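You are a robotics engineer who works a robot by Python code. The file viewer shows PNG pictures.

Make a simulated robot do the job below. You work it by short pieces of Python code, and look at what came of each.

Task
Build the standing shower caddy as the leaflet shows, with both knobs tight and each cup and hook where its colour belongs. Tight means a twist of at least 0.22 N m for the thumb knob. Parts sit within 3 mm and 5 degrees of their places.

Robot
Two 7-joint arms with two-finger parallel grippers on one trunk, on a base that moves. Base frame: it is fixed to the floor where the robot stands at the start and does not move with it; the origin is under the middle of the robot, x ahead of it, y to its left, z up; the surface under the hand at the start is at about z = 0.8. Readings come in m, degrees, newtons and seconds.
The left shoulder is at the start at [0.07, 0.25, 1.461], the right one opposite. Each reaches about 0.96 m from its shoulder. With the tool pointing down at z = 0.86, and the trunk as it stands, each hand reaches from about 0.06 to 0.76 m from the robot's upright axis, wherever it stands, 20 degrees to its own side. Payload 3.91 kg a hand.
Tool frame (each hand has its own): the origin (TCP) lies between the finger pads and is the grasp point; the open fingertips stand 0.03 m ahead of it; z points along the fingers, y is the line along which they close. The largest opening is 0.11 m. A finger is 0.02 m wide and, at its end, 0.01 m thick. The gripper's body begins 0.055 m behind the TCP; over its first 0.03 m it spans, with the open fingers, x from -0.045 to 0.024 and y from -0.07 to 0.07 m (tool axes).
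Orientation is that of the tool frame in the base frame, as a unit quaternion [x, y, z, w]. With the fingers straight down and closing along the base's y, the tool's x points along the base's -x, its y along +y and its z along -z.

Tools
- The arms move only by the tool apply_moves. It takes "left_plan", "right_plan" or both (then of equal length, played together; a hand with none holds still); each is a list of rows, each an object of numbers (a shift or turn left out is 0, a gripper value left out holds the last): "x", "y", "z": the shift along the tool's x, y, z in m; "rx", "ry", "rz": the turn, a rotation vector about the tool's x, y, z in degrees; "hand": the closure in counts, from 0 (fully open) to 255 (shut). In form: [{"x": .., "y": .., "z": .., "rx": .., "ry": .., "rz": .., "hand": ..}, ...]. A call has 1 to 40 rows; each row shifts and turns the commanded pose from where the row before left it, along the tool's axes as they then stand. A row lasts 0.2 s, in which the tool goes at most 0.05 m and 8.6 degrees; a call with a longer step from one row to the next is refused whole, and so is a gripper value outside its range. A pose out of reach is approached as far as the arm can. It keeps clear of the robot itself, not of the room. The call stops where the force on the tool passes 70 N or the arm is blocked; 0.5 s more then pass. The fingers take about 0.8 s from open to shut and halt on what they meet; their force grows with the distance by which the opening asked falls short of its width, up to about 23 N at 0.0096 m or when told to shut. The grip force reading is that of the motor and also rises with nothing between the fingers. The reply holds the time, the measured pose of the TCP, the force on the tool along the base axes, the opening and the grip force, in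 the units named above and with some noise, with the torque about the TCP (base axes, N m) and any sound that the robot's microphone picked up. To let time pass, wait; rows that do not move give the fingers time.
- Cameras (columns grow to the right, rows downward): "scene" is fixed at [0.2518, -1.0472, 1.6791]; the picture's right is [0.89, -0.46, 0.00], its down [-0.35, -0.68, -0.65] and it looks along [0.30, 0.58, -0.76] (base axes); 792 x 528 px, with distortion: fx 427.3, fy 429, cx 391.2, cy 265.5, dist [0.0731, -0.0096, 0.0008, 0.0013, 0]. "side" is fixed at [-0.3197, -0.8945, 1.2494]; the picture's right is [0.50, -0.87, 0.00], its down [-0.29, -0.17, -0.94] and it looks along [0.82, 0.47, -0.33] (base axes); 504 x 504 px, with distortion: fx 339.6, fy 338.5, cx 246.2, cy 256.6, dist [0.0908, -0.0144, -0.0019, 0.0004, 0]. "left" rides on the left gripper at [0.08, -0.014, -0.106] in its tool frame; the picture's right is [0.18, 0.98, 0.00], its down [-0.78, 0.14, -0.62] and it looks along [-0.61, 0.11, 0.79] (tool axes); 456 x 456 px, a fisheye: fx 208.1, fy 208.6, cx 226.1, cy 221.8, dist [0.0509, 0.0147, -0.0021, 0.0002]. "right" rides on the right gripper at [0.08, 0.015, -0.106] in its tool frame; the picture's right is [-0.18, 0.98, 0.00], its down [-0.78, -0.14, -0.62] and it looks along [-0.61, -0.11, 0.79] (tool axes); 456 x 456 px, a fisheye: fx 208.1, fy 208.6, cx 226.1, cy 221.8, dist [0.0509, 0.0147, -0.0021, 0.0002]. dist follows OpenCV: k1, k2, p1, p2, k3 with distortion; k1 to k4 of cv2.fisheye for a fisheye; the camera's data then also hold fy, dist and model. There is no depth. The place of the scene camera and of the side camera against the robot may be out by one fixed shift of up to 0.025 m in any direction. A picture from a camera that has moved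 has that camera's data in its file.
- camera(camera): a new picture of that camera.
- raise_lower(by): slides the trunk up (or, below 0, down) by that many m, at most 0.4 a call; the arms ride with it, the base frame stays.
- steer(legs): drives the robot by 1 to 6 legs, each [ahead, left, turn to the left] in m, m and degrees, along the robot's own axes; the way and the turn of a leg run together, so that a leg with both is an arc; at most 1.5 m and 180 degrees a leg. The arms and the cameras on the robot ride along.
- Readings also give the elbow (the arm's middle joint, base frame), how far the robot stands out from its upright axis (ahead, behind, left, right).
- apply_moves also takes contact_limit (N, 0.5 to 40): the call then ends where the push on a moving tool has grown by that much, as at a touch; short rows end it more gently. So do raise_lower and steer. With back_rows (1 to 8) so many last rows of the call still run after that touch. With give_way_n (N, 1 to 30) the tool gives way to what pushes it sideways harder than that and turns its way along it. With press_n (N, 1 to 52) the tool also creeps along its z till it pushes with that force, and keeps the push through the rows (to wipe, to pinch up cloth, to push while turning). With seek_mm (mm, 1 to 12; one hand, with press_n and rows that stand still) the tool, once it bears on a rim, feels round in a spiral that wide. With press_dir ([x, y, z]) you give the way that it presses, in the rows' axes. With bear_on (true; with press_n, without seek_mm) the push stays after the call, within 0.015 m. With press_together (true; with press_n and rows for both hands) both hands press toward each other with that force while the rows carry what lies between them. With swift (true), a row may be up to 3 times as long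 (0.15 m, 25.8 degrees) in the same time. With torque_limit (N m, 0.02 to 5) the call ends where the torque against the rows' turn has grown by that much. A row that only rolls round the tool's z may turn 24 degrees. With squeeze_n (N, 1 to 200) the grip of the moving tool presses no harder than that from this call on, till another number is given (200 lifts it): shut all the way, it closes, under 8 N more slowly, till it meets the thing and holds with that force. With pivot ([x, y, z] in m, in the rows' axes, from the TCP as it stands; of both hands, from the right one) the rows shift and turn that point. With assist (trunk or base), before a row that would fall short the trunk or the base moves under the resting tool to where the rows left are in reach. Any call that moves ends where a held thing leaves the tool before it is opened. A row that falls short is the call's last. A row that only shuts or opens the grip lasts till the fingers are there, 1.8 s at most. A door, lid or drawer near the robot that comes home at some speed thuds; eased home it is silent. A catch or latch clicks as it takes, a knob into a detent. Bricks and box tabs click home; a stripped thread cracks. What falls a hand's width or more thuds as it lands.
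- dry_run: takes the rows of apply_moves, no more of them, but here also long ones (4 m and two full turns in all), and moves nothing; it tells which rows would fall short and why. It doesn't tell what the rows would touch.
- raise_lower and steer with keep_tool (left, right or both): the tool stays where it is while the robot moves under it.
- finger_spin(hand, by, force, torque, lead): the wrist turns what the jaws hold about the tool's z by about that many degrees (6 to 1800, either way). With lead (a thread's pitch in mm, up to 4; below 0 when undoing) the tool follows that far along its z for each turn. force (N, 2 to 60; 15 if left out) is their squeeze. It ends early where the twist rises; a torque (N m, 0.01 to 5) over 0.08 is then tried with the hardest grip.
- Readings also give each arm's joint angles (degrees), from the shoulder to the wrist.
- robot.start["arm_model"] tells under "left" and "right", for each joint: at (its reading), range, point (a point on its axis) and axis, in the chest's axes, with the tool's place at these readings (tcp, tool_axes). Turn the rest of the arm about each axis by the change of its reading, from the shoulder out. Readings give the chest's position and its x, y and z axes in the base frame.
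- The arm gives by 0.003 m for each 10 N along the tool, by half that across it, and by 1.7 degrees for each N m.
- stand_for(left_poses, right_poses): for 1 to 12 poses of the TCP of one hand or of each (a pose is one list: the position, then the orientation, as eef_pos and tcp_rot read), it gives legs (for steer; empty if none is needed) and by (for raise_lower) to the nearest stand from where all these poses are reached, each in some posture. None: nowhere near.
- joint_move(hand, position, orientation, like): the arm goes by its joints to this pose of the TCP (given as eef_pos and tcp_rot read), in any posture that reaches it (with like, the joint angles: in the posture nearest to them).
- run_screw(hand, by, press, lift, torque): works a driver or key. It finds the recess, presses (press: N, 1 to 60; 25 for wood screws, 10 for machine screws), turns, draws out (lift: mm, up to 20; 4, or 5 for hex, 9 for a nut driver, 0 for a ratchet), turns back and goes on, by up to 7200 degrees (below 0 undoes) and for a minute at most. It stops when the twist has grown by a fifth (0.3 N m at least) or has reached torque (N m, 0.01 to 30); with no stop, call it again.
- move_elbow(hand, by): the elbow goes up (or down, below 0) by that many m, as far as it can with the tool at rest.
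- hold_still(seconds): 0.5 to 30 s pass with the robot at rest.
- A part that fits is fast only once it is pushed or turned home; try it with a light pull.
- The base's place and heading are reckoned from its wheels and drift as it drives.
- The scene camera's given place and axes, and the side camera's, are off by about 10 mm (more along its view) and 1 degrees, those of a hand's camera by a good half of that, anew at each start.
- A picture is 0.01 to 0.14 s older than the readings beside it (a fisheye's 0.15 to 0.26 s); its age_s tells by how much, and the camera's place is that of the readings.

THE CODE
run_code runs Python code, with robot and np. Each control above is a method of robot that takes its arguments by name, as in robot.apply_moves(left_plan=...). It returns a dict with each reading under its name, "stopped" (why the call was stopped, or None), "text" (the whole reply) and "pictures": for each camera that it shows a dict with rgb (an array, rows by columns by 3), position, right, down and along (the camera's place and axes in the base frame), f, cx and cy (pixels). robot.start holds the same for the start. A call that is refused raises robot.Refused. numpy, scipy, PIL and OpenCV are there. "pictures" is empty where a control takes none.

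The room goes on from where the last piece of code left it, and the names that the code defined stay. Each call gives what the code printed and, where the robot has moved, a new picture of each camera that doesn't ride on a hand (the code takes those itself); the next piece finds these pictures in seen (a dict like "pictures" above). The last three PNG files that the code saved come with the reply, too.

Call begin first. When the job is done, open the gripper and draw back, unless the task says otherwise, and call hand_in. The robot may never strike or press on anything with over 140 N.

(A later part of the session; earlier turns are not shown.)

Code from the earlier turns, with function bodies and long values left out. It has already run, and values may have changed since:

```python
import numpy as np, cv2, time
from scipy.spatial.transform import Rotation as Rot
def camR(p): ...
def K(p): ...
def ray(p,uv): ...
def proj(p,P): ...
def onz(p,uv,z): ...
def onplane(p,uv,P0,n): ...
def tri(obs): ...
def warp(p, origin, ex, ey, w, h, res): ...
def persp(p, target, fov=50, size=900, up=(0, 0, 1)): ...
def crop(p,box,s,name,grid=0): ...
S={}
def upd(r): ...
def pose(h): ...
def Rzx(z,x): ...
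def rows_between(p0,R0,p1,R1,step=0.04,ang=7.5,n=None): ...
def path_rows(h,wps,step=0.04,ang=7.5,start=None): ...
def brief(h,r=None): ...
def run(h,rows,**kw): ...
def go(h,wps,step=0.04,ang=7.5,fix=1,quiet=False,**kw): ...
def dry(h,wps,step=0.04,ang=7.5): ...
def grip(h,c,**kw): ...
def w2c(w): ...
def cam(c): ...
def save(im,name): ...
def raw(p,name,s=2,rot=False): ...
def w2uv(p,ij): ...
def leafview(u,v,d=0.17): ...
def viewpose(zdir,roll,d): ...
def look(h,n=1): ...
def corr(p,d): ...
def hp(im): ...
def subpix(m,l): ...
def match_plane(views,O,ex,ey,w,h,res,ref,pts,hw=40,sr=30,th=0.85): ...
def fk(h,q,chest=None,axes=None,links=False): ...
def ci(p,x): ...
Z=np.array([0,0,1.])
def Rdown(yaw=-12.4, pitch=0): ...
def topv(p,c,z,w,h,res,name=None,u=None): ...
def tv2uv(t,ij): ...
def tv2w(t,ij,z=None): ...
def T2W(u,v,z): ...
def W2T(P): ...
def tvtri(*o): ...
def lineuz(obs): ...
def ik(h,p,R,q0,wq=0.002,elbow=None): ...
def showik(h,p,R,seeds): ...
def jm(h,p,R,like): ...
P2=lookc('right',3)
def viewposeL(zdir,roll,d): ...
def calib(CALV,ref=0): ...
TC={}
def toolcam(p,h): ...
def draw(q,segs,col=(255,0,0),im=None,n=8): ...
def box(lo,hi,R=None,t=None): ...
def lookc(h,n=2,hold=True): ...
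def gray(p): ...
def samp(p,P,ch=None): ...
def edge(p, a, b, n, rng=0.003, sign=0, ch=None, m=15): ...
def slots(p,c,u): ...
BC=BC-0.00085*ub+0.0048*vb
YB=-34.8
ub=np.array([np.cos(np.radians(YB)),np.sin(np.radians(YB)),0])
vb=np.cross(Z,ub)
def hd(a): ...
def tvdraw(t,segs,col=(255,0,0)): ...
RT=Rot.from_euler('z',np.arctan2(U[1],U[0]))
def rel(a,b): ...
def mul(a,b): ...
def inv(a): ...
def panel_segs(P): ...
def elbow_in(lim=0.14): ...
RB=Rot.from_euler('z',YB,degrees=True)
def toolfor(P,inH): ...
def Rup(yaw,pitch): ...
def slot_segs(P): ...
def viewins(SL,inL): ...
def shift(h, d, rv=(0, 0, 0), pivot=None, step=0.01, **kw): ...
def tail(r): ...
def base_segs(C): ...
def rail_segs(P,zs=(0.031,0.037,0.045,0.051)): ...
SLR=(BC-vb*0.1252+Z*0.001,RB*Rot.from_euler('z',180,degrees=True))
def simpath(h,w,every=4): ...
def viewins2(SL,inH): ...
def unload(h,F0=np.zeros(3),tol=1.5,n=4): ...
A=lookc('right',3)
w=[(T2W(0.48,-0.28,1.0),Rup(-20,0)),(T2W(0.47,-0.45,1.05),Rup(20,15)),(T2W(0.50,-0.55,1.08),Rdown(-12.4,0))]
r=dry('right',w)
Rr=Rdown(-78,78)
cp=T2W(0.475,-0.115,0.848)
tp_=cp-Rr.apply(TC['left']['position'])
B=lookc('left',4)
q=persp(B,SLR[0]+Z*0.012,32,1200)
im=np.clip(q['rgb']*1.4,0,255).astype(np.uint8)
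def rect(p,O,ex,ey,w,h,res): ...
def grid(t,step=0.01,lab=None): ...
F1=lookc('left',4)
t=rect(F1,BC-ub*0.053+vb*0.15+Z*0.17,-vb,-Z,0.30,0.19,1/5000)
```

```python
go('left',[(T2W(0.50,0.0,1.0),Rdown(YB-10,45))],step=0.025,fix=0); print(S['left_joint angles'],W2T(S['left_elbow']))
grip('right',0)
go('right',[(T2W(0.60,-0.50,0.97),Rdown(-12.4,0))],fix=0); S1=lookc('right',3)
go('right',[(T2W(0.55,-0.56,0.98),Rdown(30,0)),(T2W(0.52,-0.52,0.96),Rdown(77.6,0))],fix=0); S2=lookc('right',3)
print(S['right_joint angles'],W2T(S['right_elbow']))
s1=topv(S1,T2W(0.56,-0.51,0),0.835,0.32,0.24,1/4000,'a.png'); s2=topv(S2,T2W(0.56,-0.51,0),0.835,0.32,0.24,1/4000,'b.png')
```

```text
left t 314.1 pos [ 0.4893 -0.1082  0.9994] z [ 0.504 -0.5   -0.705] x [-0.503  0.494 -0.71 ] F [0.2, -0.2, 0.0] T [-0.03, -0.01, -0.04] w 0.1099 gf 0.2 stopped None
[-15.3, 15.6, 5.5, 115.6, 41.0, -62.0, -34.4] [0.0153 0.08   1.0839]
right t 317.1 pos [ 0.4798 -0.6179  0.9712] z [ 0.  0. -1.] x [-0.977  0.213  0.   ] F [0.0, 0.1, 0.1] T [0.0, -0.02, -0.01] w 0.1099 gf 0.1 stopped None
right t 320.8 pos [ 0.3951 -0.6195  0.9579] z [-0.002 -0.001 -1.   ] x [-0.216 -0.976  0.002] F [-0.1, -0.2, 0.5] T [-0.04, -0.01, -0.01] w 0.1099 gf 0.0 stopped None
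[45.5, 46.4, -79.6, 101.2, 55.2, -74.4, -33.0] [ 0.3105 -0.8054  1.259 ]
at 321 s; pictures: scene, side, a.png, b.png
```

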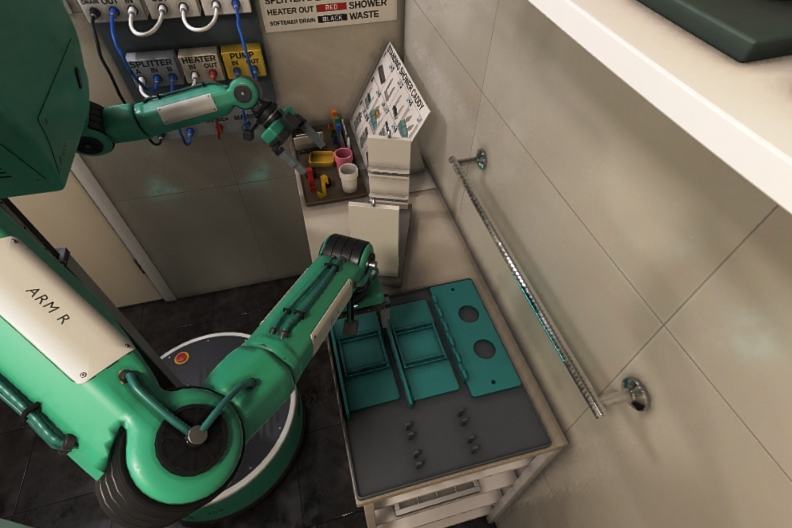

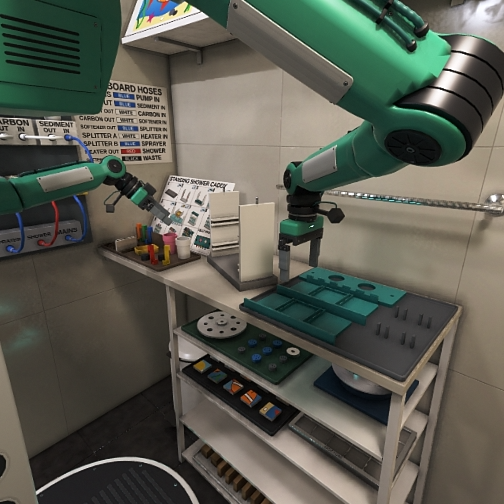

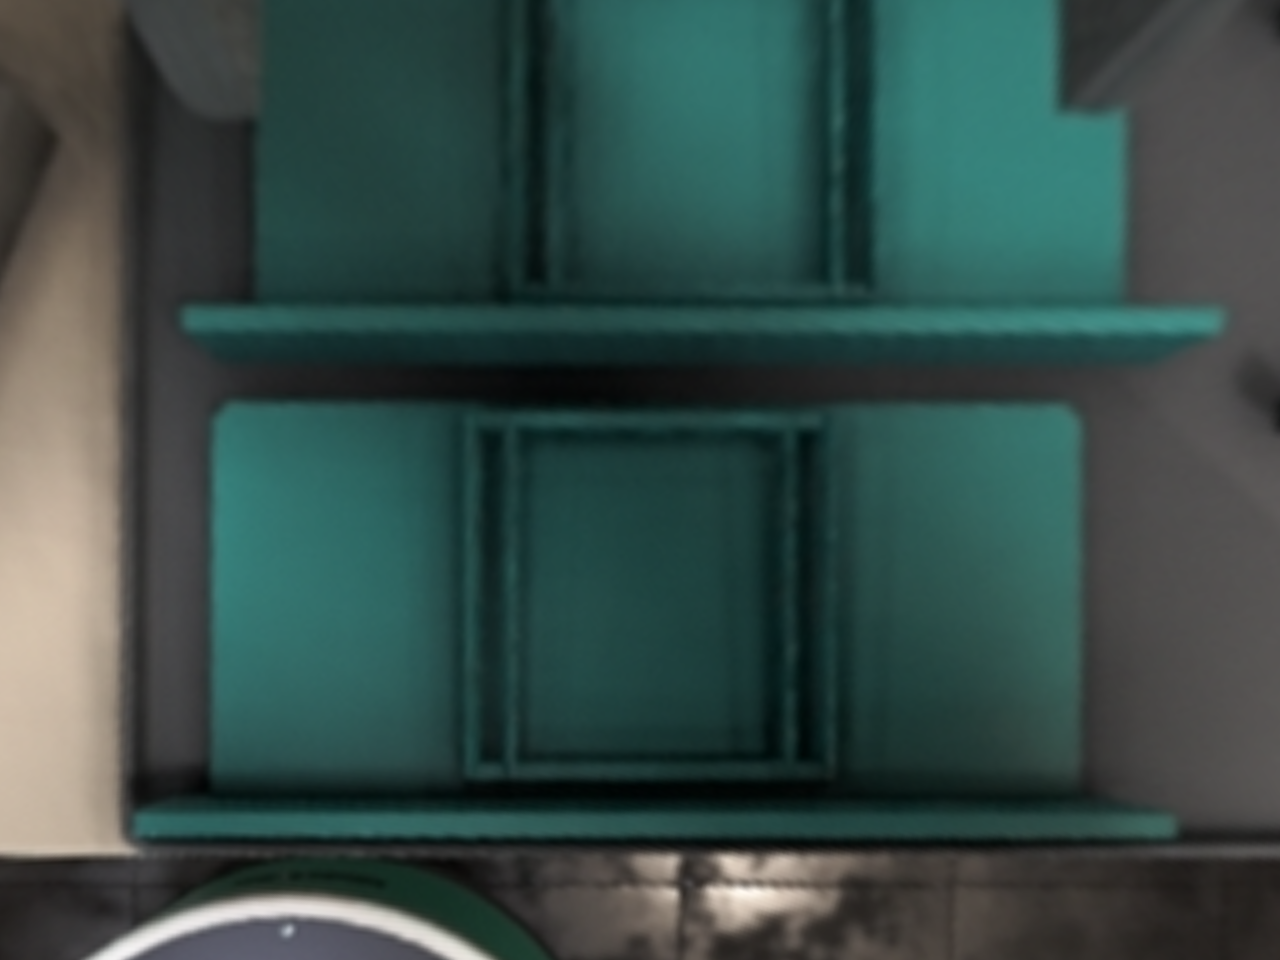

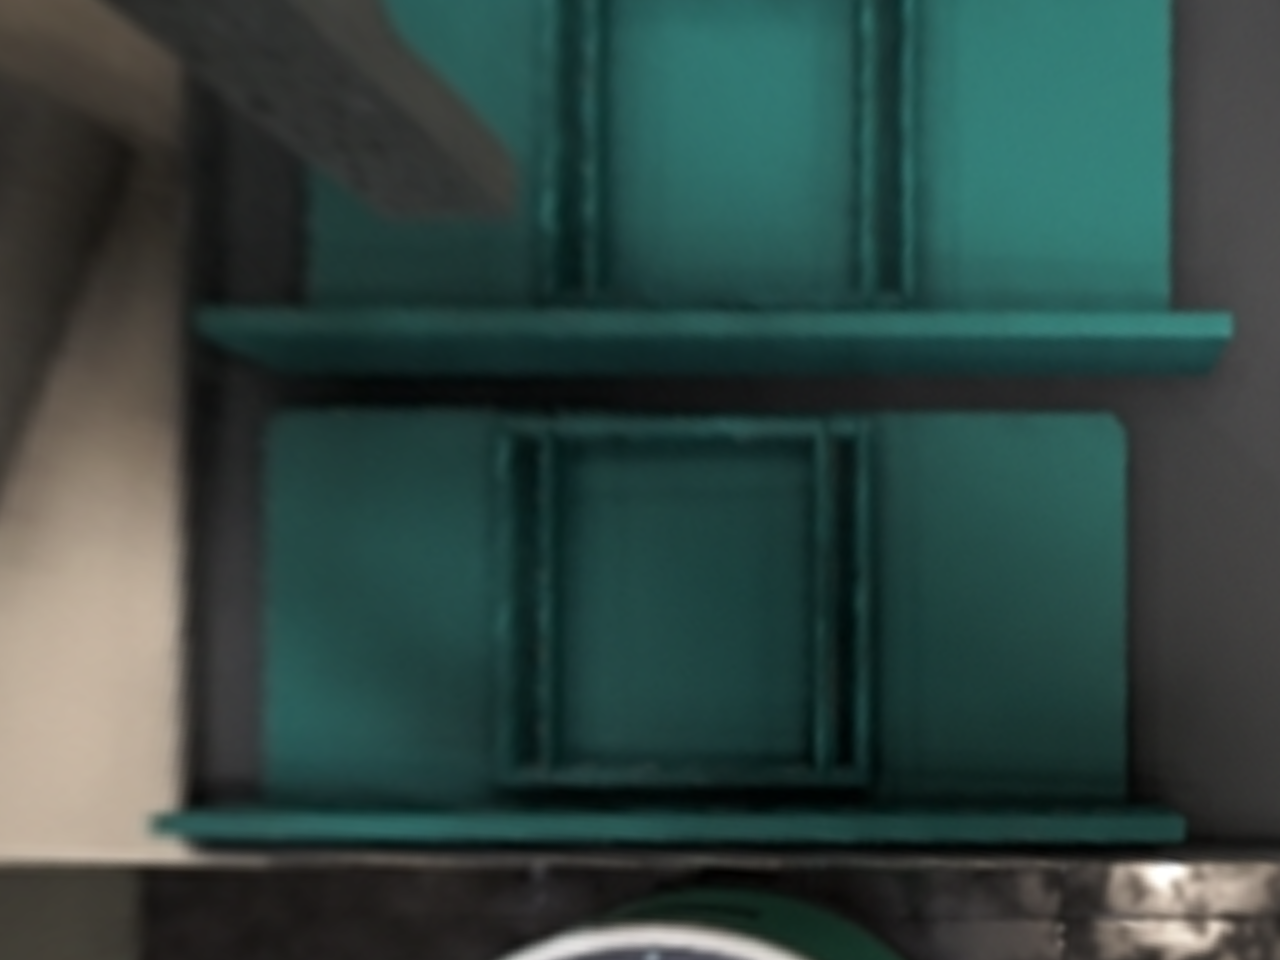

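```python
for n,a,b in [('lip1 L',(135,826),(152,827)),('lip1 R',(1177,826),(1186,828)),('lip2 L',(182,319),(196,321)),('lip2 R',(1224,321),(1233,325)),('lip2 botR',(1160,362),(1208,372)),
  ('plate BL',(214,403),(268,408)),('plate BR',(1081,403),(1126,413)),('rib FL',(470,770),(504,776)),('rib FR',(832,770),(864,779)),('rib BL',(470,420),(504,427)),('rib BR',(829,420),(862,429)),('ribin',(512,770),(545,776)),('ribin',(790,770),(822,778))]:
    X,e=tvtri((s1,a),(s2,b)); print(n,W2T(X),e)
print(W2T(S1['position']),W2T(S2['position']))
# side view of lips from earlier pictures
save(np.hstack([persp(P2,T2W(0.55,-0.62,0.82),30,600)['rgb'],persp(A,T2W(0.6,-0.45,0.82),35,600)['rgb']]),'a.png')
```

```text
lip1 L [ 0.4722 -0.3806  0.8272] 0.1
lip1 R [ 0.4726 -0.6473  0.8304] 0.1
lip2 L [ 0.6025 -0.3932  0.8286] 0.0
lip2 R [ 0.6012 -0.6595  0.83  ] 0.3
lip2 botR [ 0.5975 -0.6576  0.8078] 0.2
plate BL [ 0.5867 -0.3947  0.8079] 0.3
plate BR [ 0.5855 -0.6344  0.8099] 0.3
rib FL [ 0.4852 -0.4664  0.818 ] 0.3
rib FR [ 0.4848 -0.5632  0.8182] 0.6
rib BL [ 0.5789 -0.4664  0.8181] 0.2
rib BR [ 0.5787 -0.5625  0.8176] 0.4
ribin [ 0.4852 -0.4777  0.8184] 0.3
ribin [ 0.485  -0.5519  0.8183] 0.5
[ 0.5155 -0.4825  1.0776] [ 0.5011 -0.6057  1.0641]
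at 321 s; pictures: a.png
```

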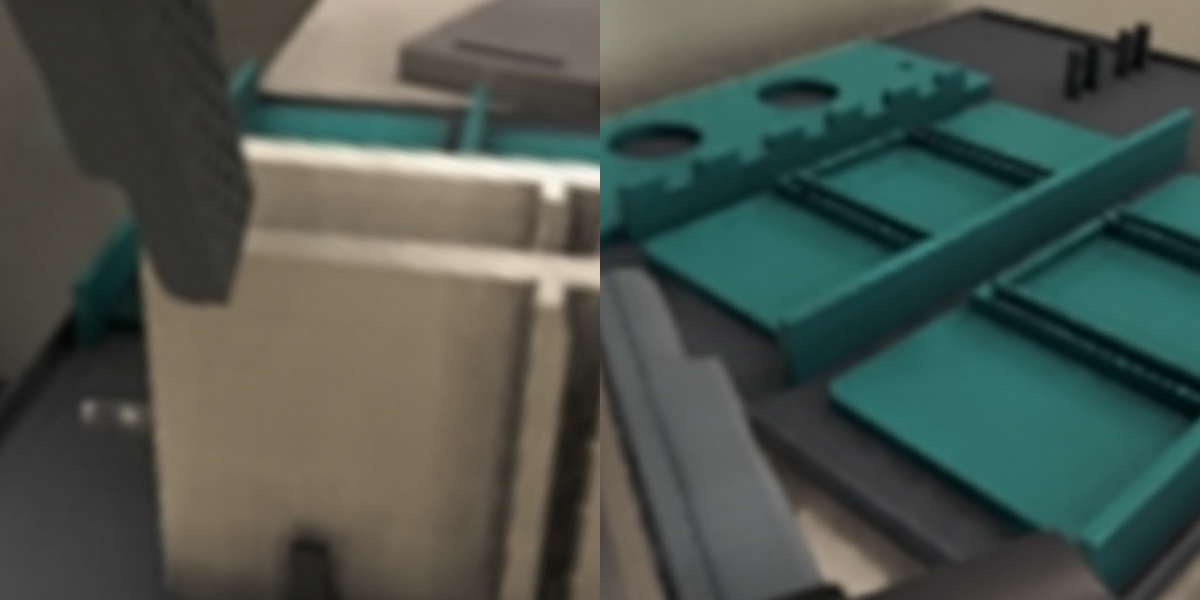

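```python
grip('right',w2c(0.022))
gp=T2W(0.4724,-0.449,0.845)
go('right',[(gp+Z*0.03,Rdown(77.6))])
p=lookc('right',3)
t=topv(p,T2W(0.50,-0.51,0),0.832,0.32,0.12,1/4000)
save(tvdraw(t,box([0.4694,-0.645,0.832],[0.4754,-0.383,0.832],RT)+box([0.4614,-0.459,0.832],[0.4834,-0.439,0.832],RT)),'a.png'); print(W2T(p['tp']))
```

```text
right t 324.9 pos [ 0.3645 -0.5422  0.8747] z [-0.006 -0.002 -1.   ] x [-0.216 -0.976  0.003] F [0.7, 0.6, 0.1] T [-0.02, 0.0, -0.01] w 0.0222 gf 0.0 stopped None
[ 0.4732 -0.4523  0.8751]
at 325 s; pictures: scene, side, a.png
```

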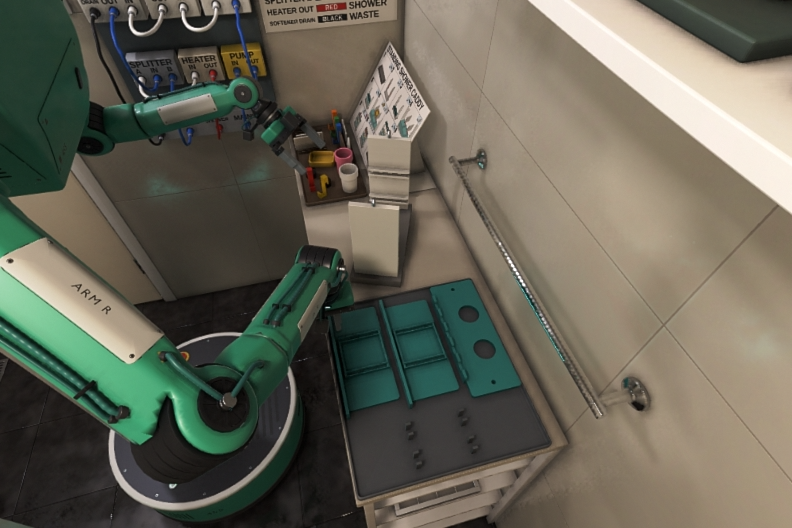

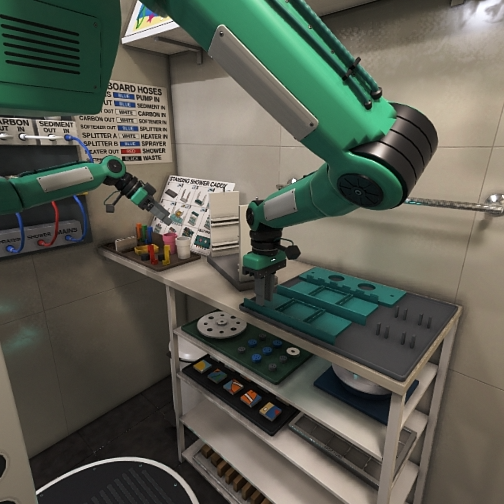

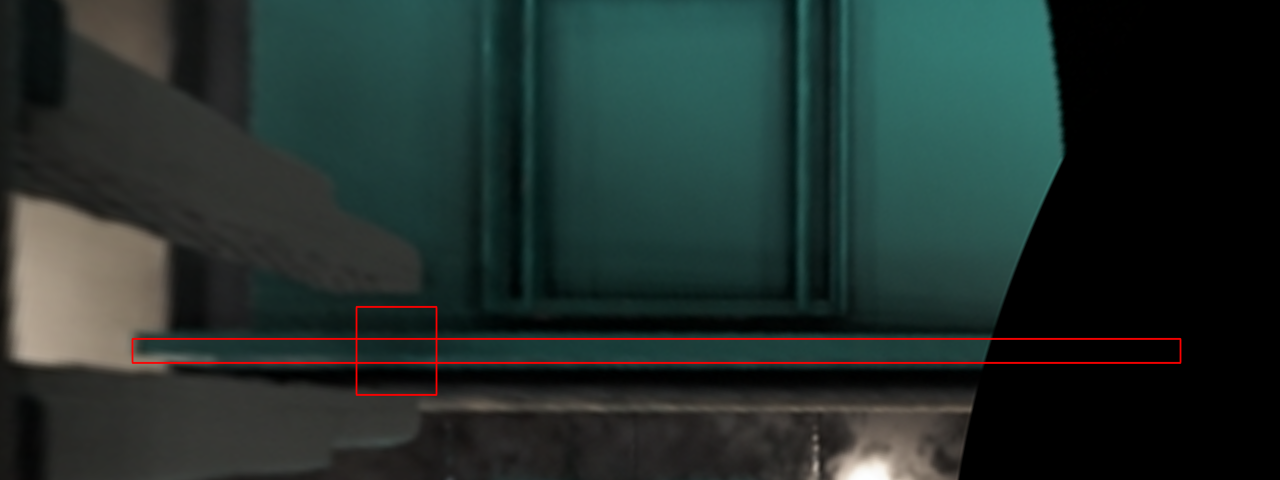

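```python
shift('right',T2W(0,0.0025,-0.018))
r=shift('right',[0,0,-0.02],step=0.002,contact_limit=4); brief('right'); zc=pose('right')[0][2]
shift('right',[0,0,0.002])
grip('right',255); brief('right')
G1=lookc('right',3); print(W2T(G1['tp']))
shift('right',[0,0,0.03],step=0.005,contact_limit=8); r=upd(robot.hold_still(seconds=1)); brief('right'); print(r['right_mean force'])
G2=lookc('right',3)
save(np.hstack([G1['rgb'],G2['rgb'],np.clip(128+3*(G1['rgb'].astype(int)-G2['rgb']),0,255).astype(np.uint8)]),'a.png')
```

```text
STOPPED: stopped in row 10 (right hand): the force on the tool changed by as much as was asked; the commanded pose now lies on the row's line, as far along as the tool got
right t 328.8 pos [ 0.365  -0.5412  0.8442] z [-0.006 -0.002 -1.   ] x [-0.216 -0.976  0.003] F [-0.1, -0.2, 0.4] T [0.01, 0.0, -0.01] w 0.0222 gf 0.1 stopped stopped in row 10 (right hand): the force on the tool changed by as much as was asked; the commanded pose now lies on the row's line, as far along as the tool got
right t 329.9 pos [ 0.3653 -0.5409  0.8463] z [-0.002 -0.004 -1.   ] x [-0.215 -0.977  0.004] F [0.0, -0.4, -0.6] T [-0.08, 0.01, 0.02] w 0.0057 gf 22.8 stopped None
[ 0.4736 -0.4507  0.8463]
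right t 333.2 pos [ 0.3656 -0.5414  0.8766] z [-0.004  0.002 -1.   ] x [-0.214 -0.977 -0.001] F [-0.1, -0.3, -2.8] T [0.13, 0.06, 0.0] w 0.0057 gf 23.4 stopped None
[0.12, 0.03, -1.87]
at 334 s; pictures: scene, side, a.png
```

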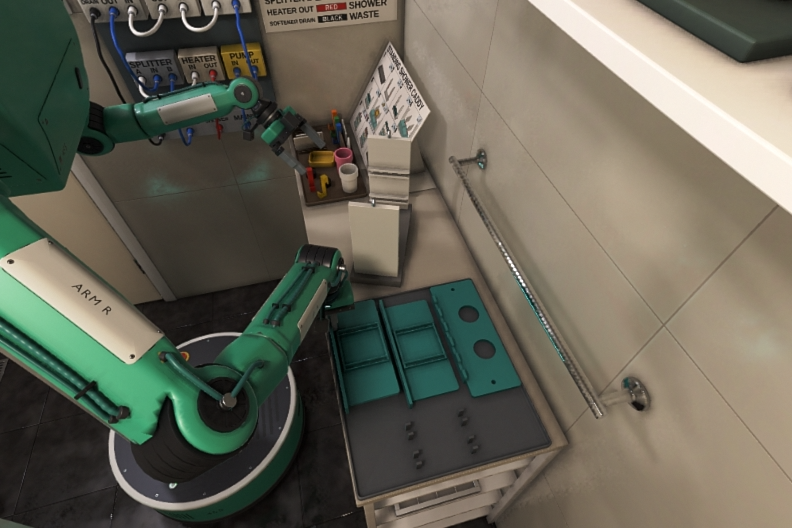

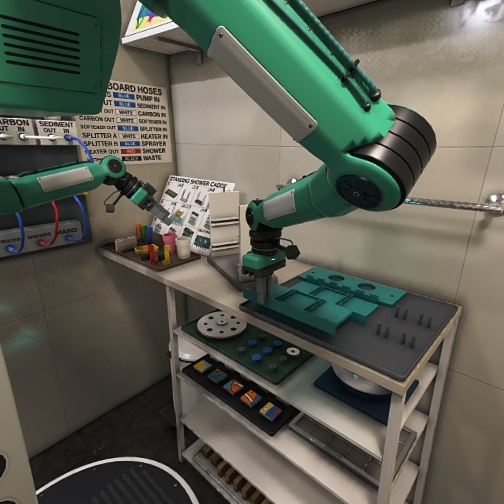

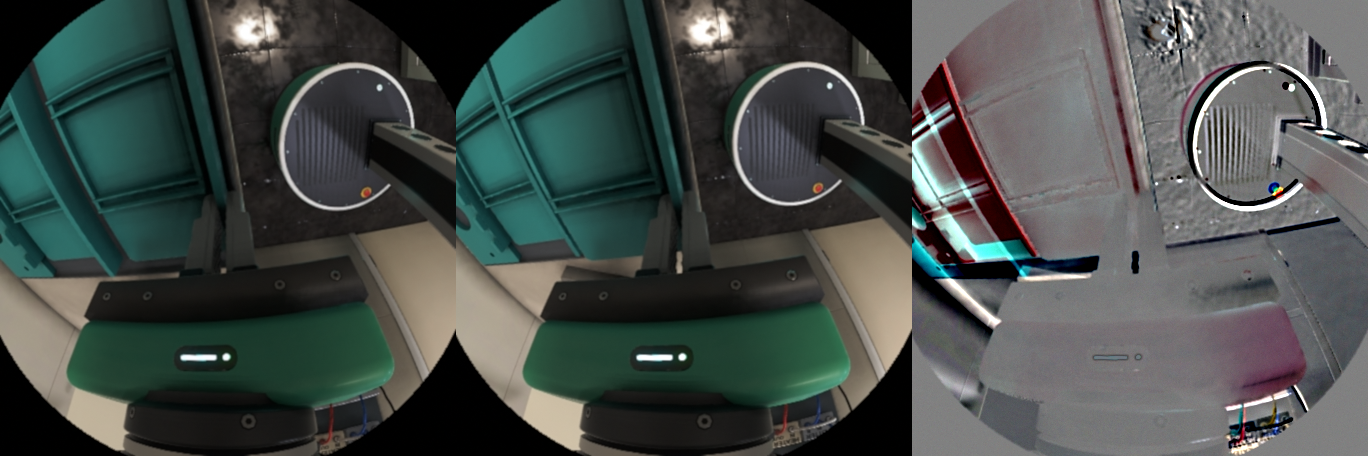

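```python
inS=rel((G1['tp'],G1['R']),(T2W(0.4766,-0.514,0.810),RT)); print(inS[0],np.degrees(inS[1].as_rotvec()))
inS=(inS[0]*[1,0,1]+[0,-0.003,0],inS[1])
wl=[(T2W(0.44,0.10,0.97),Rdown(-12.4,50))]
dry('left',wl); simpath('left',wl,2)
ZS1=0.8627; ZS2=0.9534
def shelf_at(d,z,dv=0): return toolfor((np.array([BC[0],BC[1],z])+ub*d+vb*dv,RB),inS)
wr=[toolfor((T2W(0.42,-0.51,0.92),RT),inS),toolfor((T2W(0.42,-0.17,0.92),RT),inS),shelf_at(-0.185,0.92),shelf_at(-0.18,ZS1),shelf_at(-0.055,ZS1)]
dry('right',wr); simpath('right',wr,4)
```

```text
[ 0.0631 -0.0031  0.0366] [-127.0967  127.1342   -0.1966]
every row is in reach
[-18.  13.   8. 117.  38. -59. -32.] 0.0 [[-0.0, 0.06, 1.08], [0.37, 0.08, 1.13]]
[-23.   7.  15. 118.  33. -52. -29.] 0.0 [[-0.04, 0.03, 1.09], [0.33, 0.09, 1.11]]
[-26.   1.  20. 117.  28. -46. -25.] 0.0 [[-0.06, -0.02, 1.09], [0.29, 0.1, 1.09]]
right hand would fall short: row 5, 6 (row 5: the arm would meet the robot's body; short by 0.01 m and 0.0 degrees; the last pose is in reach with the trunk moved by -0.15 m; with assist the robot looks for a place from which the rows are in reach)
[ 39.  39. -84. 102.  46. -73. -23.] 0.0 [[0.31, -0.77, 1.21], [0.46, -0.45, 1.09]]
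[ 40.  32. -84. 111.  43. -85. -12.] 0.0 [[0.33, -0.73, 1.2], [0.42, -0.37, 1.15]]
[ 41.  11. -86.  97.  42. -90.  -6.] 0.0 [[0.36, -0.59, 1.16], [0.42, -0.22, 1.15]]
[ 43.  -8. -83.  74.  41. -89.  -3.] 0.0 [[0.37, -0.45, 1.17], [0.45, -0.09, 1.15]]
[ 43. -19. -79.  45.  40. -77.  -2.] 0.0 [[0.36, -0.38, 1.19], [0.52, -0.06, 1.09]]
[ 55. -22. -90.  23.  63. -65. -17.] 6.1 [[0.4, -0.36, 1.25], [0.63, -0.11, 1.09]]
at 334 s; pictures: scene, side
```

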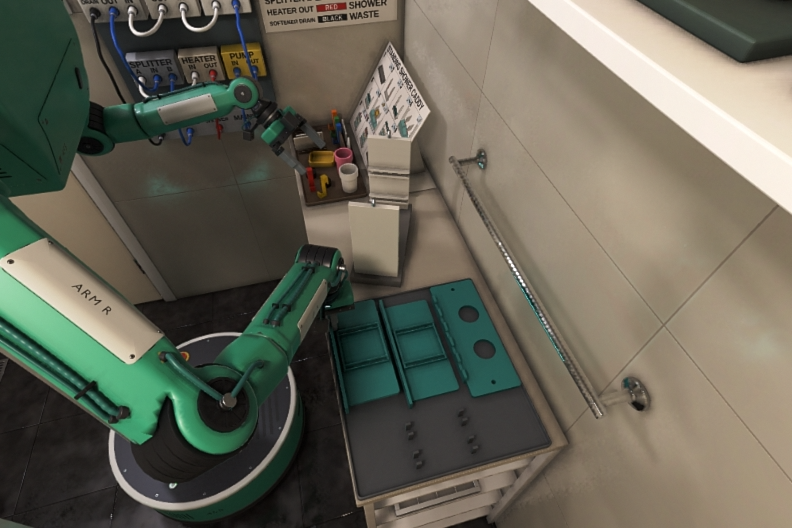

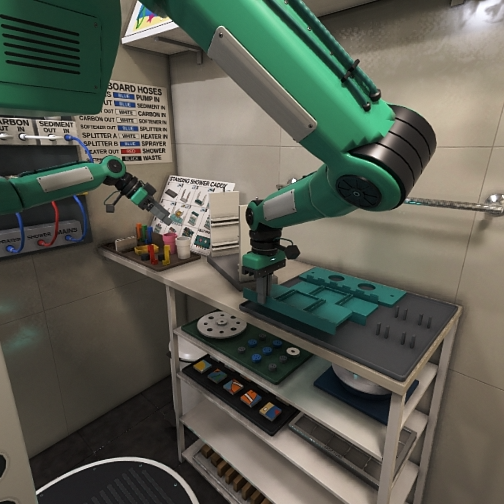

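```python
shift('right',[0,0,-0.024],step=0.008)
r=shift('right',[0,0,-0.01],step=0.002,contact_limit=3); brief('right')
grip('right',w2c(0.022))
shift('right',[0,0,0.04],step=0.02)
go('left',[(T2W(0.46,0.10,1.02),Rdown(-12.4,45))],fix=0)
r=upd(robot.raise_lower(by=-0.08,keep_tool='both')); brief('right'); brief('left'); print(r['trunk travel left (down, up)'],W2T(S['left_elbow']),W2T(S['right_elbow']))
Rg=Rdown(77.6,18)
tip=T2W(0.4736,-0.514+0.0655,0.814+0.0031+0.0015); gp=tip-Rg.apply([0,0,0.03])
go('right',[(gp+Z*0.022,Rg)])
p=lookc('right',3)
t=topv(p,T2W(0.50,-0.51,0),0.832,0.32,0.12,1/4000)
save(tvdraw(t,box([0.4706,-0.645,0.832],[0.4766,-0.383,0.832],RT)+box([0.484,-0.562,0.821],[0.58,-0.466,0.821],RT)),'a.png'); print(W2T(p['tp']),W2T(gp))
```

```text
STOPPED: stopped in row 6 (right hand): the force on the tool changed by as much as was asked; the commanded pose now lies on the row's line, as far along as the tool got
right t 336.5 pos [ 0.3646 -0.5408  0.8458] z [-0.003 -0.005 -1.   ] x [-0.215 -0.977  0.006] F [-0.1, -1.2, -0.9] T [-0.07, -0.03, -0.04] w 0.0057 gf 22.6 stopped stopped in row 6 (right hand): the force on the tool changed by as much as was asked; the commanded pose now lies on the row's line, as far along as the tool got
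left t 340.1 pos [0.4704 0.0001 1.0213] z [ 0.692 -0.154 -0.706] x [-0.69   0.147 -0.708] F [0.0, -0.8, -0.2] T [-0.01, 0.01, 0.01] w 0.1099 gf 0.0 stopped None
right t 342.1 pos [ 0.3649 -0.5406  0.8866] z [-0.003 -0.005 -1.   ] x [-0.215 -0.977  0.006] F [1.3, 1.0, 0.3] T [0.03, -0.01, 0.0] w 0.0218 gf 0.1 stopped None
left t 342.1 pos [0.4703 0.0001 1.0215] z [ 0.692 -0.154 -0.706] x [-0.69   0.147 -0.708] F [-0.7, -0.8, -0.2] T [-0.03, 0.0, 0.03] w 0.1099 gf 0.1 stopped None
[-0.816, 0.124] [-0.0058  0.0232  1.0008] [ 0.3171 -0.7774  1.1567]
right t 343.8 pos [ 0.3629 -0.5504  0.8677] z [ 0.066  0.297 -0.953] x [-0.202 -0.931 -0.304] F [-1.1, 0.6, 0.6] T [-0.02, -0.01, 0.0] w 0.0218 gf 0.1 stopped None
[ 0.4735 -0.4595  0.8685] [ 0.4736 -0.4578  0.8471]
at 344 s; pictures: scene, side, a.png
```

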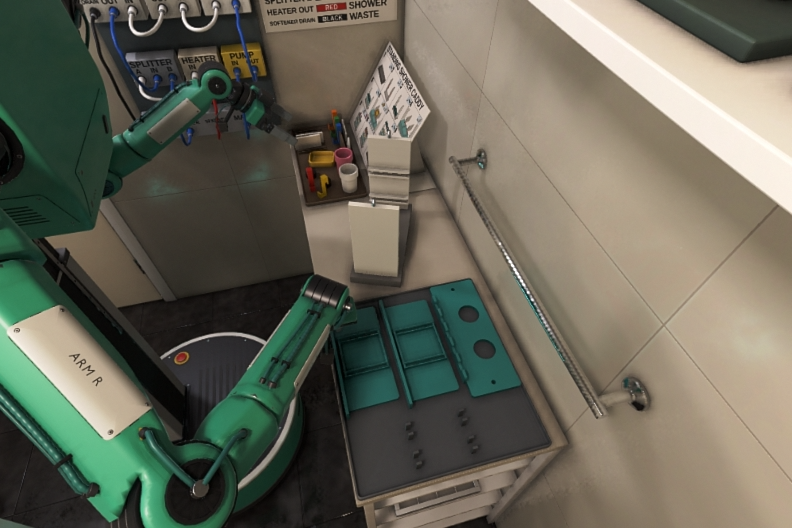

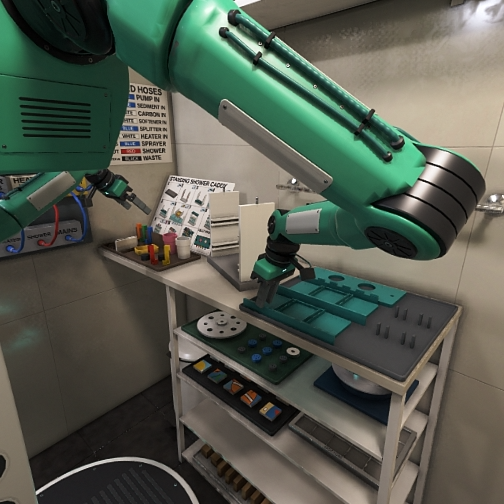

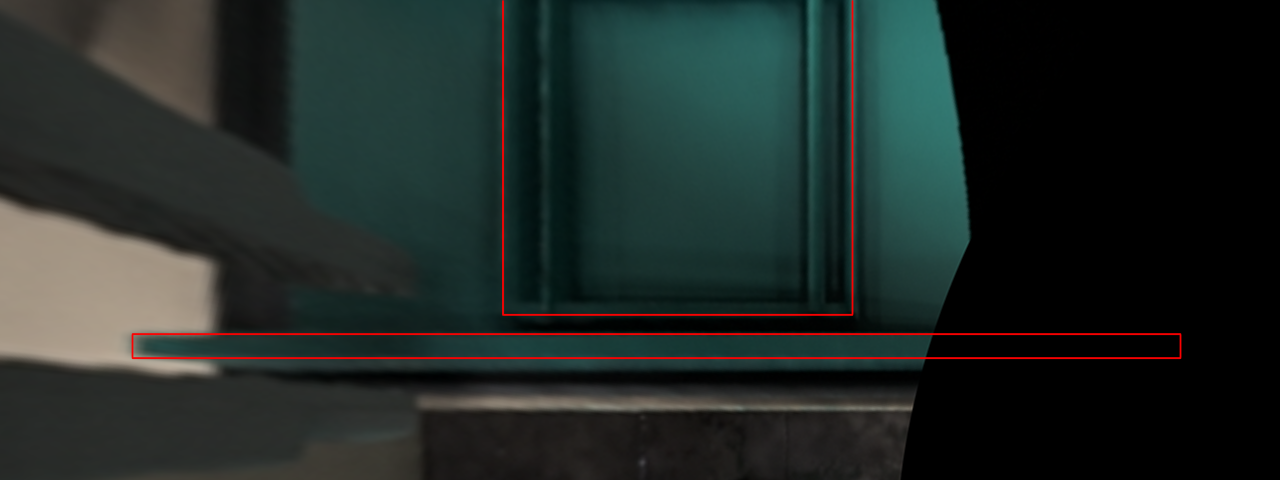

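```python
shift('right',T2W(0,0.0015,-0.012))
r=shift('right',[0,0,-0.016],step=0.002,contact_limit=4); brief('right')
shift('right',[0,0,0.002])
grip('right',255); brief('right')
G1=lookc('right',3); print(W2T(G1['tp']))
inS=rel((G1['tp'],G1['R']),(T2W(W2T(G1['tp'])[0]+0.003,-0.5145,0.8105),RT)); print(inS[0],np.degrees(inS[1].as_rotvec()))
shift('right',[0,0,0.03],step=0.005,contact_limit=8); r=upd(robot.hold_still(seconds=1)); brief('right'); print(r['right_mean force'])
G2=lookc('right',3)
save(np.hstack([G2['rgb'],np.clip(128+3*(G1['rgb'].astype(int)-G2['rgb']),0,255).astype(np.uint8)]),'a.png')
wr=[toolfor((T2W(0.42,-0.51,0.92),RT),inS),toolfor((T2W(0.42,-0.17,0.92),RT),inS),shelf_at(-0.185,0.92),shelf_at(-0.18,ZS1),shelf_at(-0.055,ZS1)]
dry('right',wr); simpath('right',wr,4)
```

```text
STOPPED: stopped in row 8 (right hand): the force on the tool changed by as much as was asked; the commanded pose now lies on the row's line, as far along as the tool got
right t 347.1 pos [ 0.3637 -0.5479  0.8458] z [ 0.063  0.297 -0.953] x [-0.202 -0.931 -0.304] F [0.5, -0.3, 0.3] T [-0.03, 0.03, 0.03] w 0.0218 gf 0.0 stopped stopped in row 8 (right hand): the force on the tool changed by as much as was asked; the commanded pose now lies on the row's line, as far along as the tool got
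right t 348.4 pos [ 0.3624 -0.5476  0.848 ] z [ 0.063  0.297 -0.953] x [-0.202 -0.931 -0.304] F [0.6, 0.6, -0.2] T [-0.06, 0.02, -0.01] w 0.0055 gf 23.3 stopped None
[ 0.4719 -0.4572  0.8485]
[ 0.0661 -0.0029  0.0188] [ 117.911  -117.657   -18.3944]
right t 351.8 pos [ 0.3641 -0.548   0.8778] z [ 0.063  0.299 -0.952] x [-0.205 -0.93  -0.306] F [0.6, 0.3, -2.5] T [0.1, 0.09, 0.02] w 0.0055 gf 23.3 stopped None
[0.0, -0.18, -1.91]
every row is in reach
[ 39.  50. -76. 112.  60. -63. -31.] 0.0 [[0.27, -0.82, 1.17], [0.45, -0.51, 1.09]]
[ 40.  43. -76. 122.  54. -73. -17.] 0.0 [[0.3, -0.79, 1.15], [0.42, -0.43, 1.14]]
[ 42.  20. -79. 111.  48. -80.  -7.] 0.0 [[0.36, -0.65, 1.1], [0.42, -0.28, 1.14]]
[ 44.   1. -79.  93.  44. -81.   0.] 0.0 [[0.38, -0.52, 1.1], [0.44, -0.15, 1.14]]
[ 43.  -6. -77.  74.  39. -73.   6.] 0.0 [[0.37, -0.47, 1.1], [0.49, -0.12, 1.08]]
[ 49.  -5. -71.  59.  48. -68. -10.] 0.0 [[0.4, -0.47, 1.13], [0.61, -0.17, 1.08]]
at 352 s; pictures: scene, side, a.png
```

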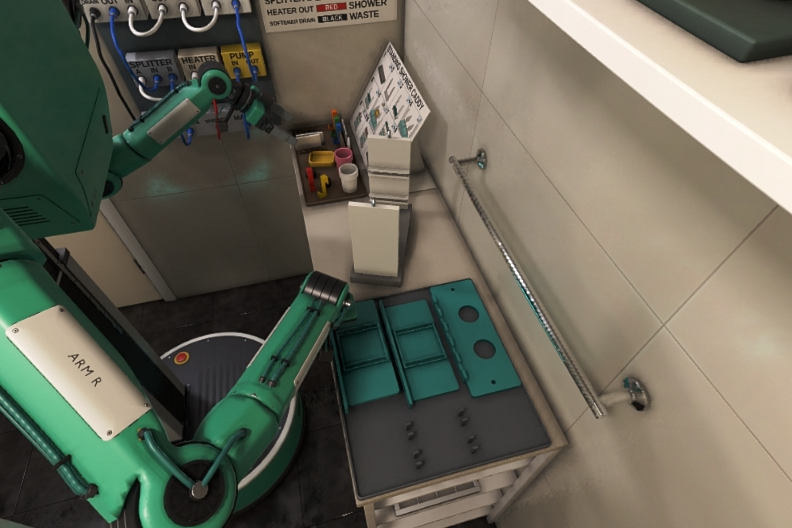

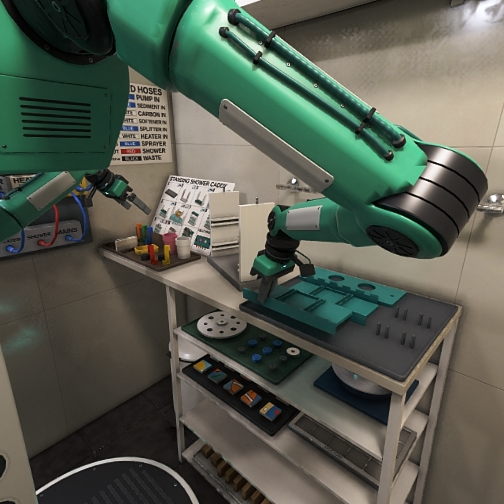

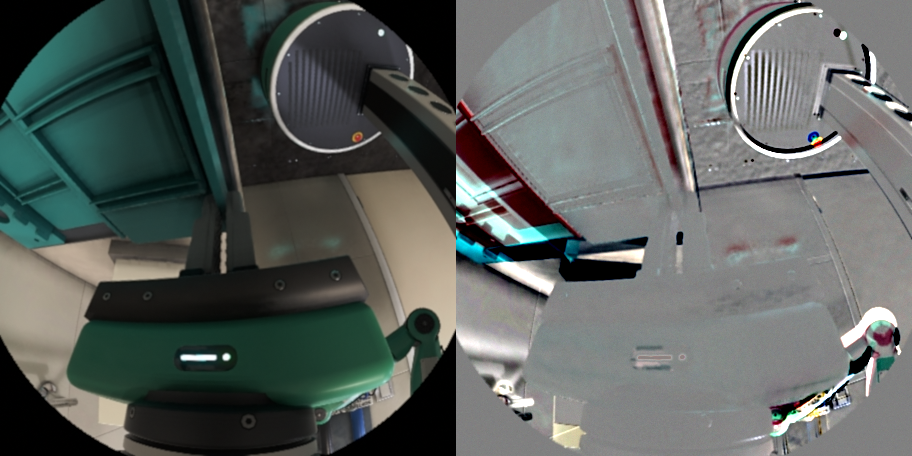

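```python
def cad(P): return RB.inv().apply(np.array(P)-BC)
OBST={'Lpanel':([-0.055,0.109,0],[0.055,0.133,0.232]),'Rpanel':([-0.055,-0.133,0],[0.055,-0.109,0.232]),'Lstud':([-0.004,0.121,0.23],[0.004,0.129,0.255]),'Rstud':([-0.004,-0.129,0.23],[0.004,-0.121,0.255])}
def armclear(h,q=None):
    q=S[h+'_joint angles'] if q is None else q
    L=fk(h,q,links=True); out={}
    for nm,a,b,r_ in(('fore',L[3],L[5],0.05),('wrist',L[5],L[5],0.062),('elbow',L[3],L[3],0.08)):
        P=np.linspace(a,b,30); C=cad(P); best=(9,'')
        for k,(lo,hi) in OBST.items():
            d=np.linalg.norm(C-np.clip(C,lo,hi),axis=1).min()-r_
            if d<best[0]: best=(round(float(d),3),k)
        T=W2T(P); d=np.sqrt((T[:,0]-0.81)**2+(T[:,2]-1.09)**2+np.clip(T[:,1]+0.2,0,None)**2).min()-r_-0.01
        if d<best[0]: best=(round(float(d),3),'rail')
        out[nm]=best
    return out
def simpath(h,w,every=4):
    q=np.array(S[h+'_joint angles']); rows,_,_=path_rows(h,w); p_,R_=pose(h)
    for i,rw in enumerate(rows):
        p_=p_+R_.apply([rw['x'],rw['y'],rw['z']]); R_=R_*Rot.from_rotvec(np.radians([rw['rx'],rw['ry'],rw['rz']]))
        q,e=ik(h,p_,R_,q,0.02)
        if i%every==0 or i==len(rows)-1: print(q.round(0),round(e,1),W2T(fk(h,q,links=True))[[3,5]].round(2).tolist(),min(armclear(h,q).values()))
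go('right',wr[:1],step=0.025,fix=0)
r=upd(robot.raise_lower(by=0.05,keep_tool='both'))
go('right',wr[1:3],step=0.025,ang=5,fix=0)
upd(robot.move_elbow(hand='right',by=0.12)); print(S['right_joint angles'],W2T(S['right_elbow']),armclear('right'))
simpath('right',wr[3:],1); dry('right',wr[3:])
```

```text
right t 354.2 pos [ 0.3085 -0.5313  0.9559] z [ 0.068  0.3   -0.951] x [-0.204 -0.929 -0.308] F [-0.1, -0.7, -2.2] T [0.16, 0.08, -0.01] w 0.0055 gf 23.2 stopped None
right t 359.9 pos [ 0.4831 -0.1691  0.956 ] z [ 0.174  0.244 -0.954] x [-0.545 -0.783 -0.3  ] F [-0.1, 0.4, -1.2] T [0.16, 0.03, -0.05] w 0.0055 gf 23.1 stopped None
[64.1, -6.4, -105.1, 74.9, 59.5, -56.6, 24.0] [ 0.4506 -0.4668  1.256 ] {'fore': (0.11, 'Rpanel'), 'wrist': (0.131, 'Lpanel'), 'elbow': (0.202, 'Rstud')}
[  62.   -7. -106.   71.   59.  -54.   22.] 0.0 [[0.45, -0.46, 1.24], [0.49, -0.12, 1.11]] (0.09, 'Rpanel')
[  59.   -7. -107.   67.   59.  -51.   19.] 0.0 [[0.44, -0.46, 1.23], [0.49, -0.12, 1.08]] (0.076, 'Rpanel')
[  60.   -7. -106.   64.   62.  -50.   14.] 0.0 [[0.44, -0.46, 1.23], [0.52, -0.13, 1.08]] (0.058, 'Rpanel')
[  60.   -6. -105.   60.   65.  -49.    9.] 0.0 [[0.44, -0.46, 1.23], [0.55, -0.14, 1.08]] (0.041, 'Rpanel')
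[  61.   -6. -103.   56.   69.  -49.    2.] 0.0 [[0.44, -0.46, 1.24], [0.58, -0.16, 1.08]] (0.028, 'Rpanel')
[  61.   -6. -101.   51.   72.  -49.   -4.] 0.0 [[0.44, -0.46, 1.24], [0.61, -0.17, 1.08]] (0.021, 'Rpanel')
every row is in reach
at 361 s; pictures: scene, side
```

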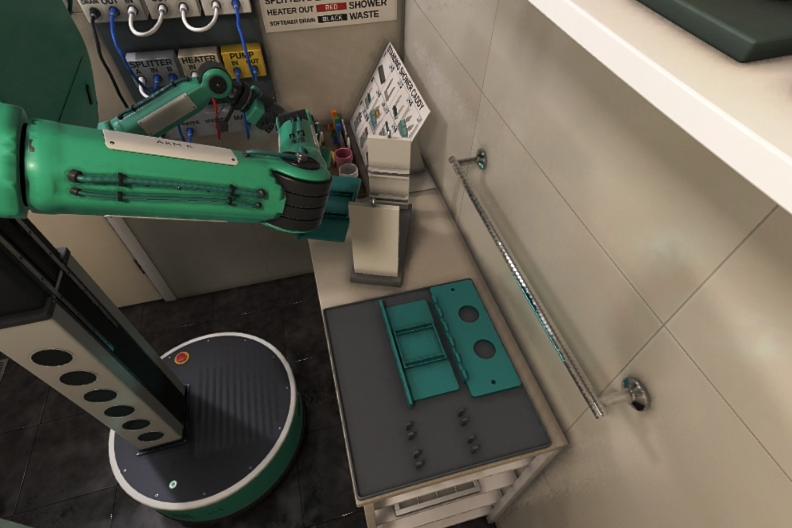

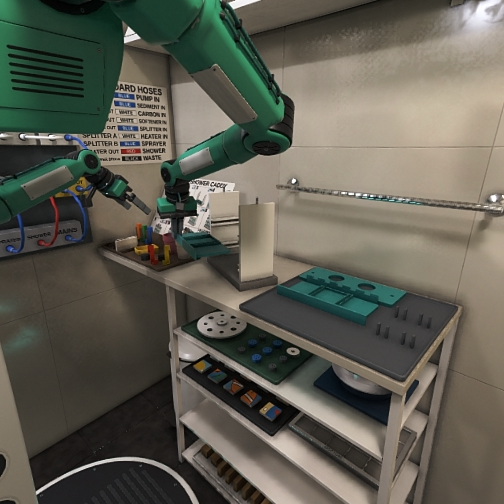

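```python
go('right',[wr[3]],step=0.01,contact_limit=4)
upd(robot.move_elbow(hand='right',by=0.04)); print(S['right_joint angles'],W2T(S['right_elbow']),armclear('right'))
def shelf_segs(P):
    return box([0,-0.118,-0.003],[0.11,0.118,0.003],P[1],P[0])+box([-0.006,-0.131,-0.003],[0,0.131,0.022],P[1],P[0])
def mouth_segs(z):
    s=[]
    for sg in(1,-1):
        s+=box([-0.055,sg*0.109,z-0.0068],[-0.055,sg*0.119,z+0.0068],RB,[BC[0],BC[1],0])+box([-0.055,sg*0.119,0.824],[-0.055,sg*0.131,1.053],RB,[BC[0],BC[1],0])
    return s
def viewshelf(z,left=True):
    A=lookc('right',3); P=mul((A['tp'],A['R']),inS); c=np.array([BC[0],BC[1],z])
    rr=rel((c,RB),P); print('shelf',(rr[0]*1000).round(1),np.degrees(rr[1].as_rotvec()).round(2),'back corners',[(rr[0]+rr[1].apply([0.11,s*0.118,0])).round(4) for s in(1,-1)])
    qs=[persp(A,c-ub*0.055+vb*0.11,35,600),persp(A,c-ub*0.055-vb*0.10,40,600)]
    if left:
        B=lookc('left',3,hold=False); qs.append(persp(B,c-ub*0.06+vb*0.11,22,600))
    for q in qs: q['rgb']=np.clip(q['rgb']*1.3,0,255).astype(np.uint8)
    save(np.vstack([np.hstack([draw(q,mouth_segs(z),(0,255,0),draw(q,shelf_segs(P))) for q in qs]),np.hstack([q['rgb'] for q in qs])]),'a.png'); return A
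A=viewshelf(ZS1)
```

```text
right t 365.2 pos [ 0.4846 -0.173   0.9009] z [ 0.176  0.252 -0.952] x [-0.544 -0.78  -0.307] F [-0.6, 1.0, -1.8] T [0.12, 0.0, -0.01] w 0.0055 gf 23.4 stopped None
[65.6, -9.9, -116.5, 67.7, 65.1, -45.2, 25.1] [ 0.4528 -0.4417  1.2629] {'fore': (0.084, 'Rpanel'), 'wrist': (0.112, 'Lpanel'), 'elbow': (0.194, 'Rstud')}
shelf [-181.7    0.9   -0.4] [ 0.23 -0.07 -0.2 ] back corners [array([-0.0713,  0.1185,  0.0003]), array([-0.0721, -0.1175, -0.0007])]
at 367 s; pictures: scene, side, a.png
```

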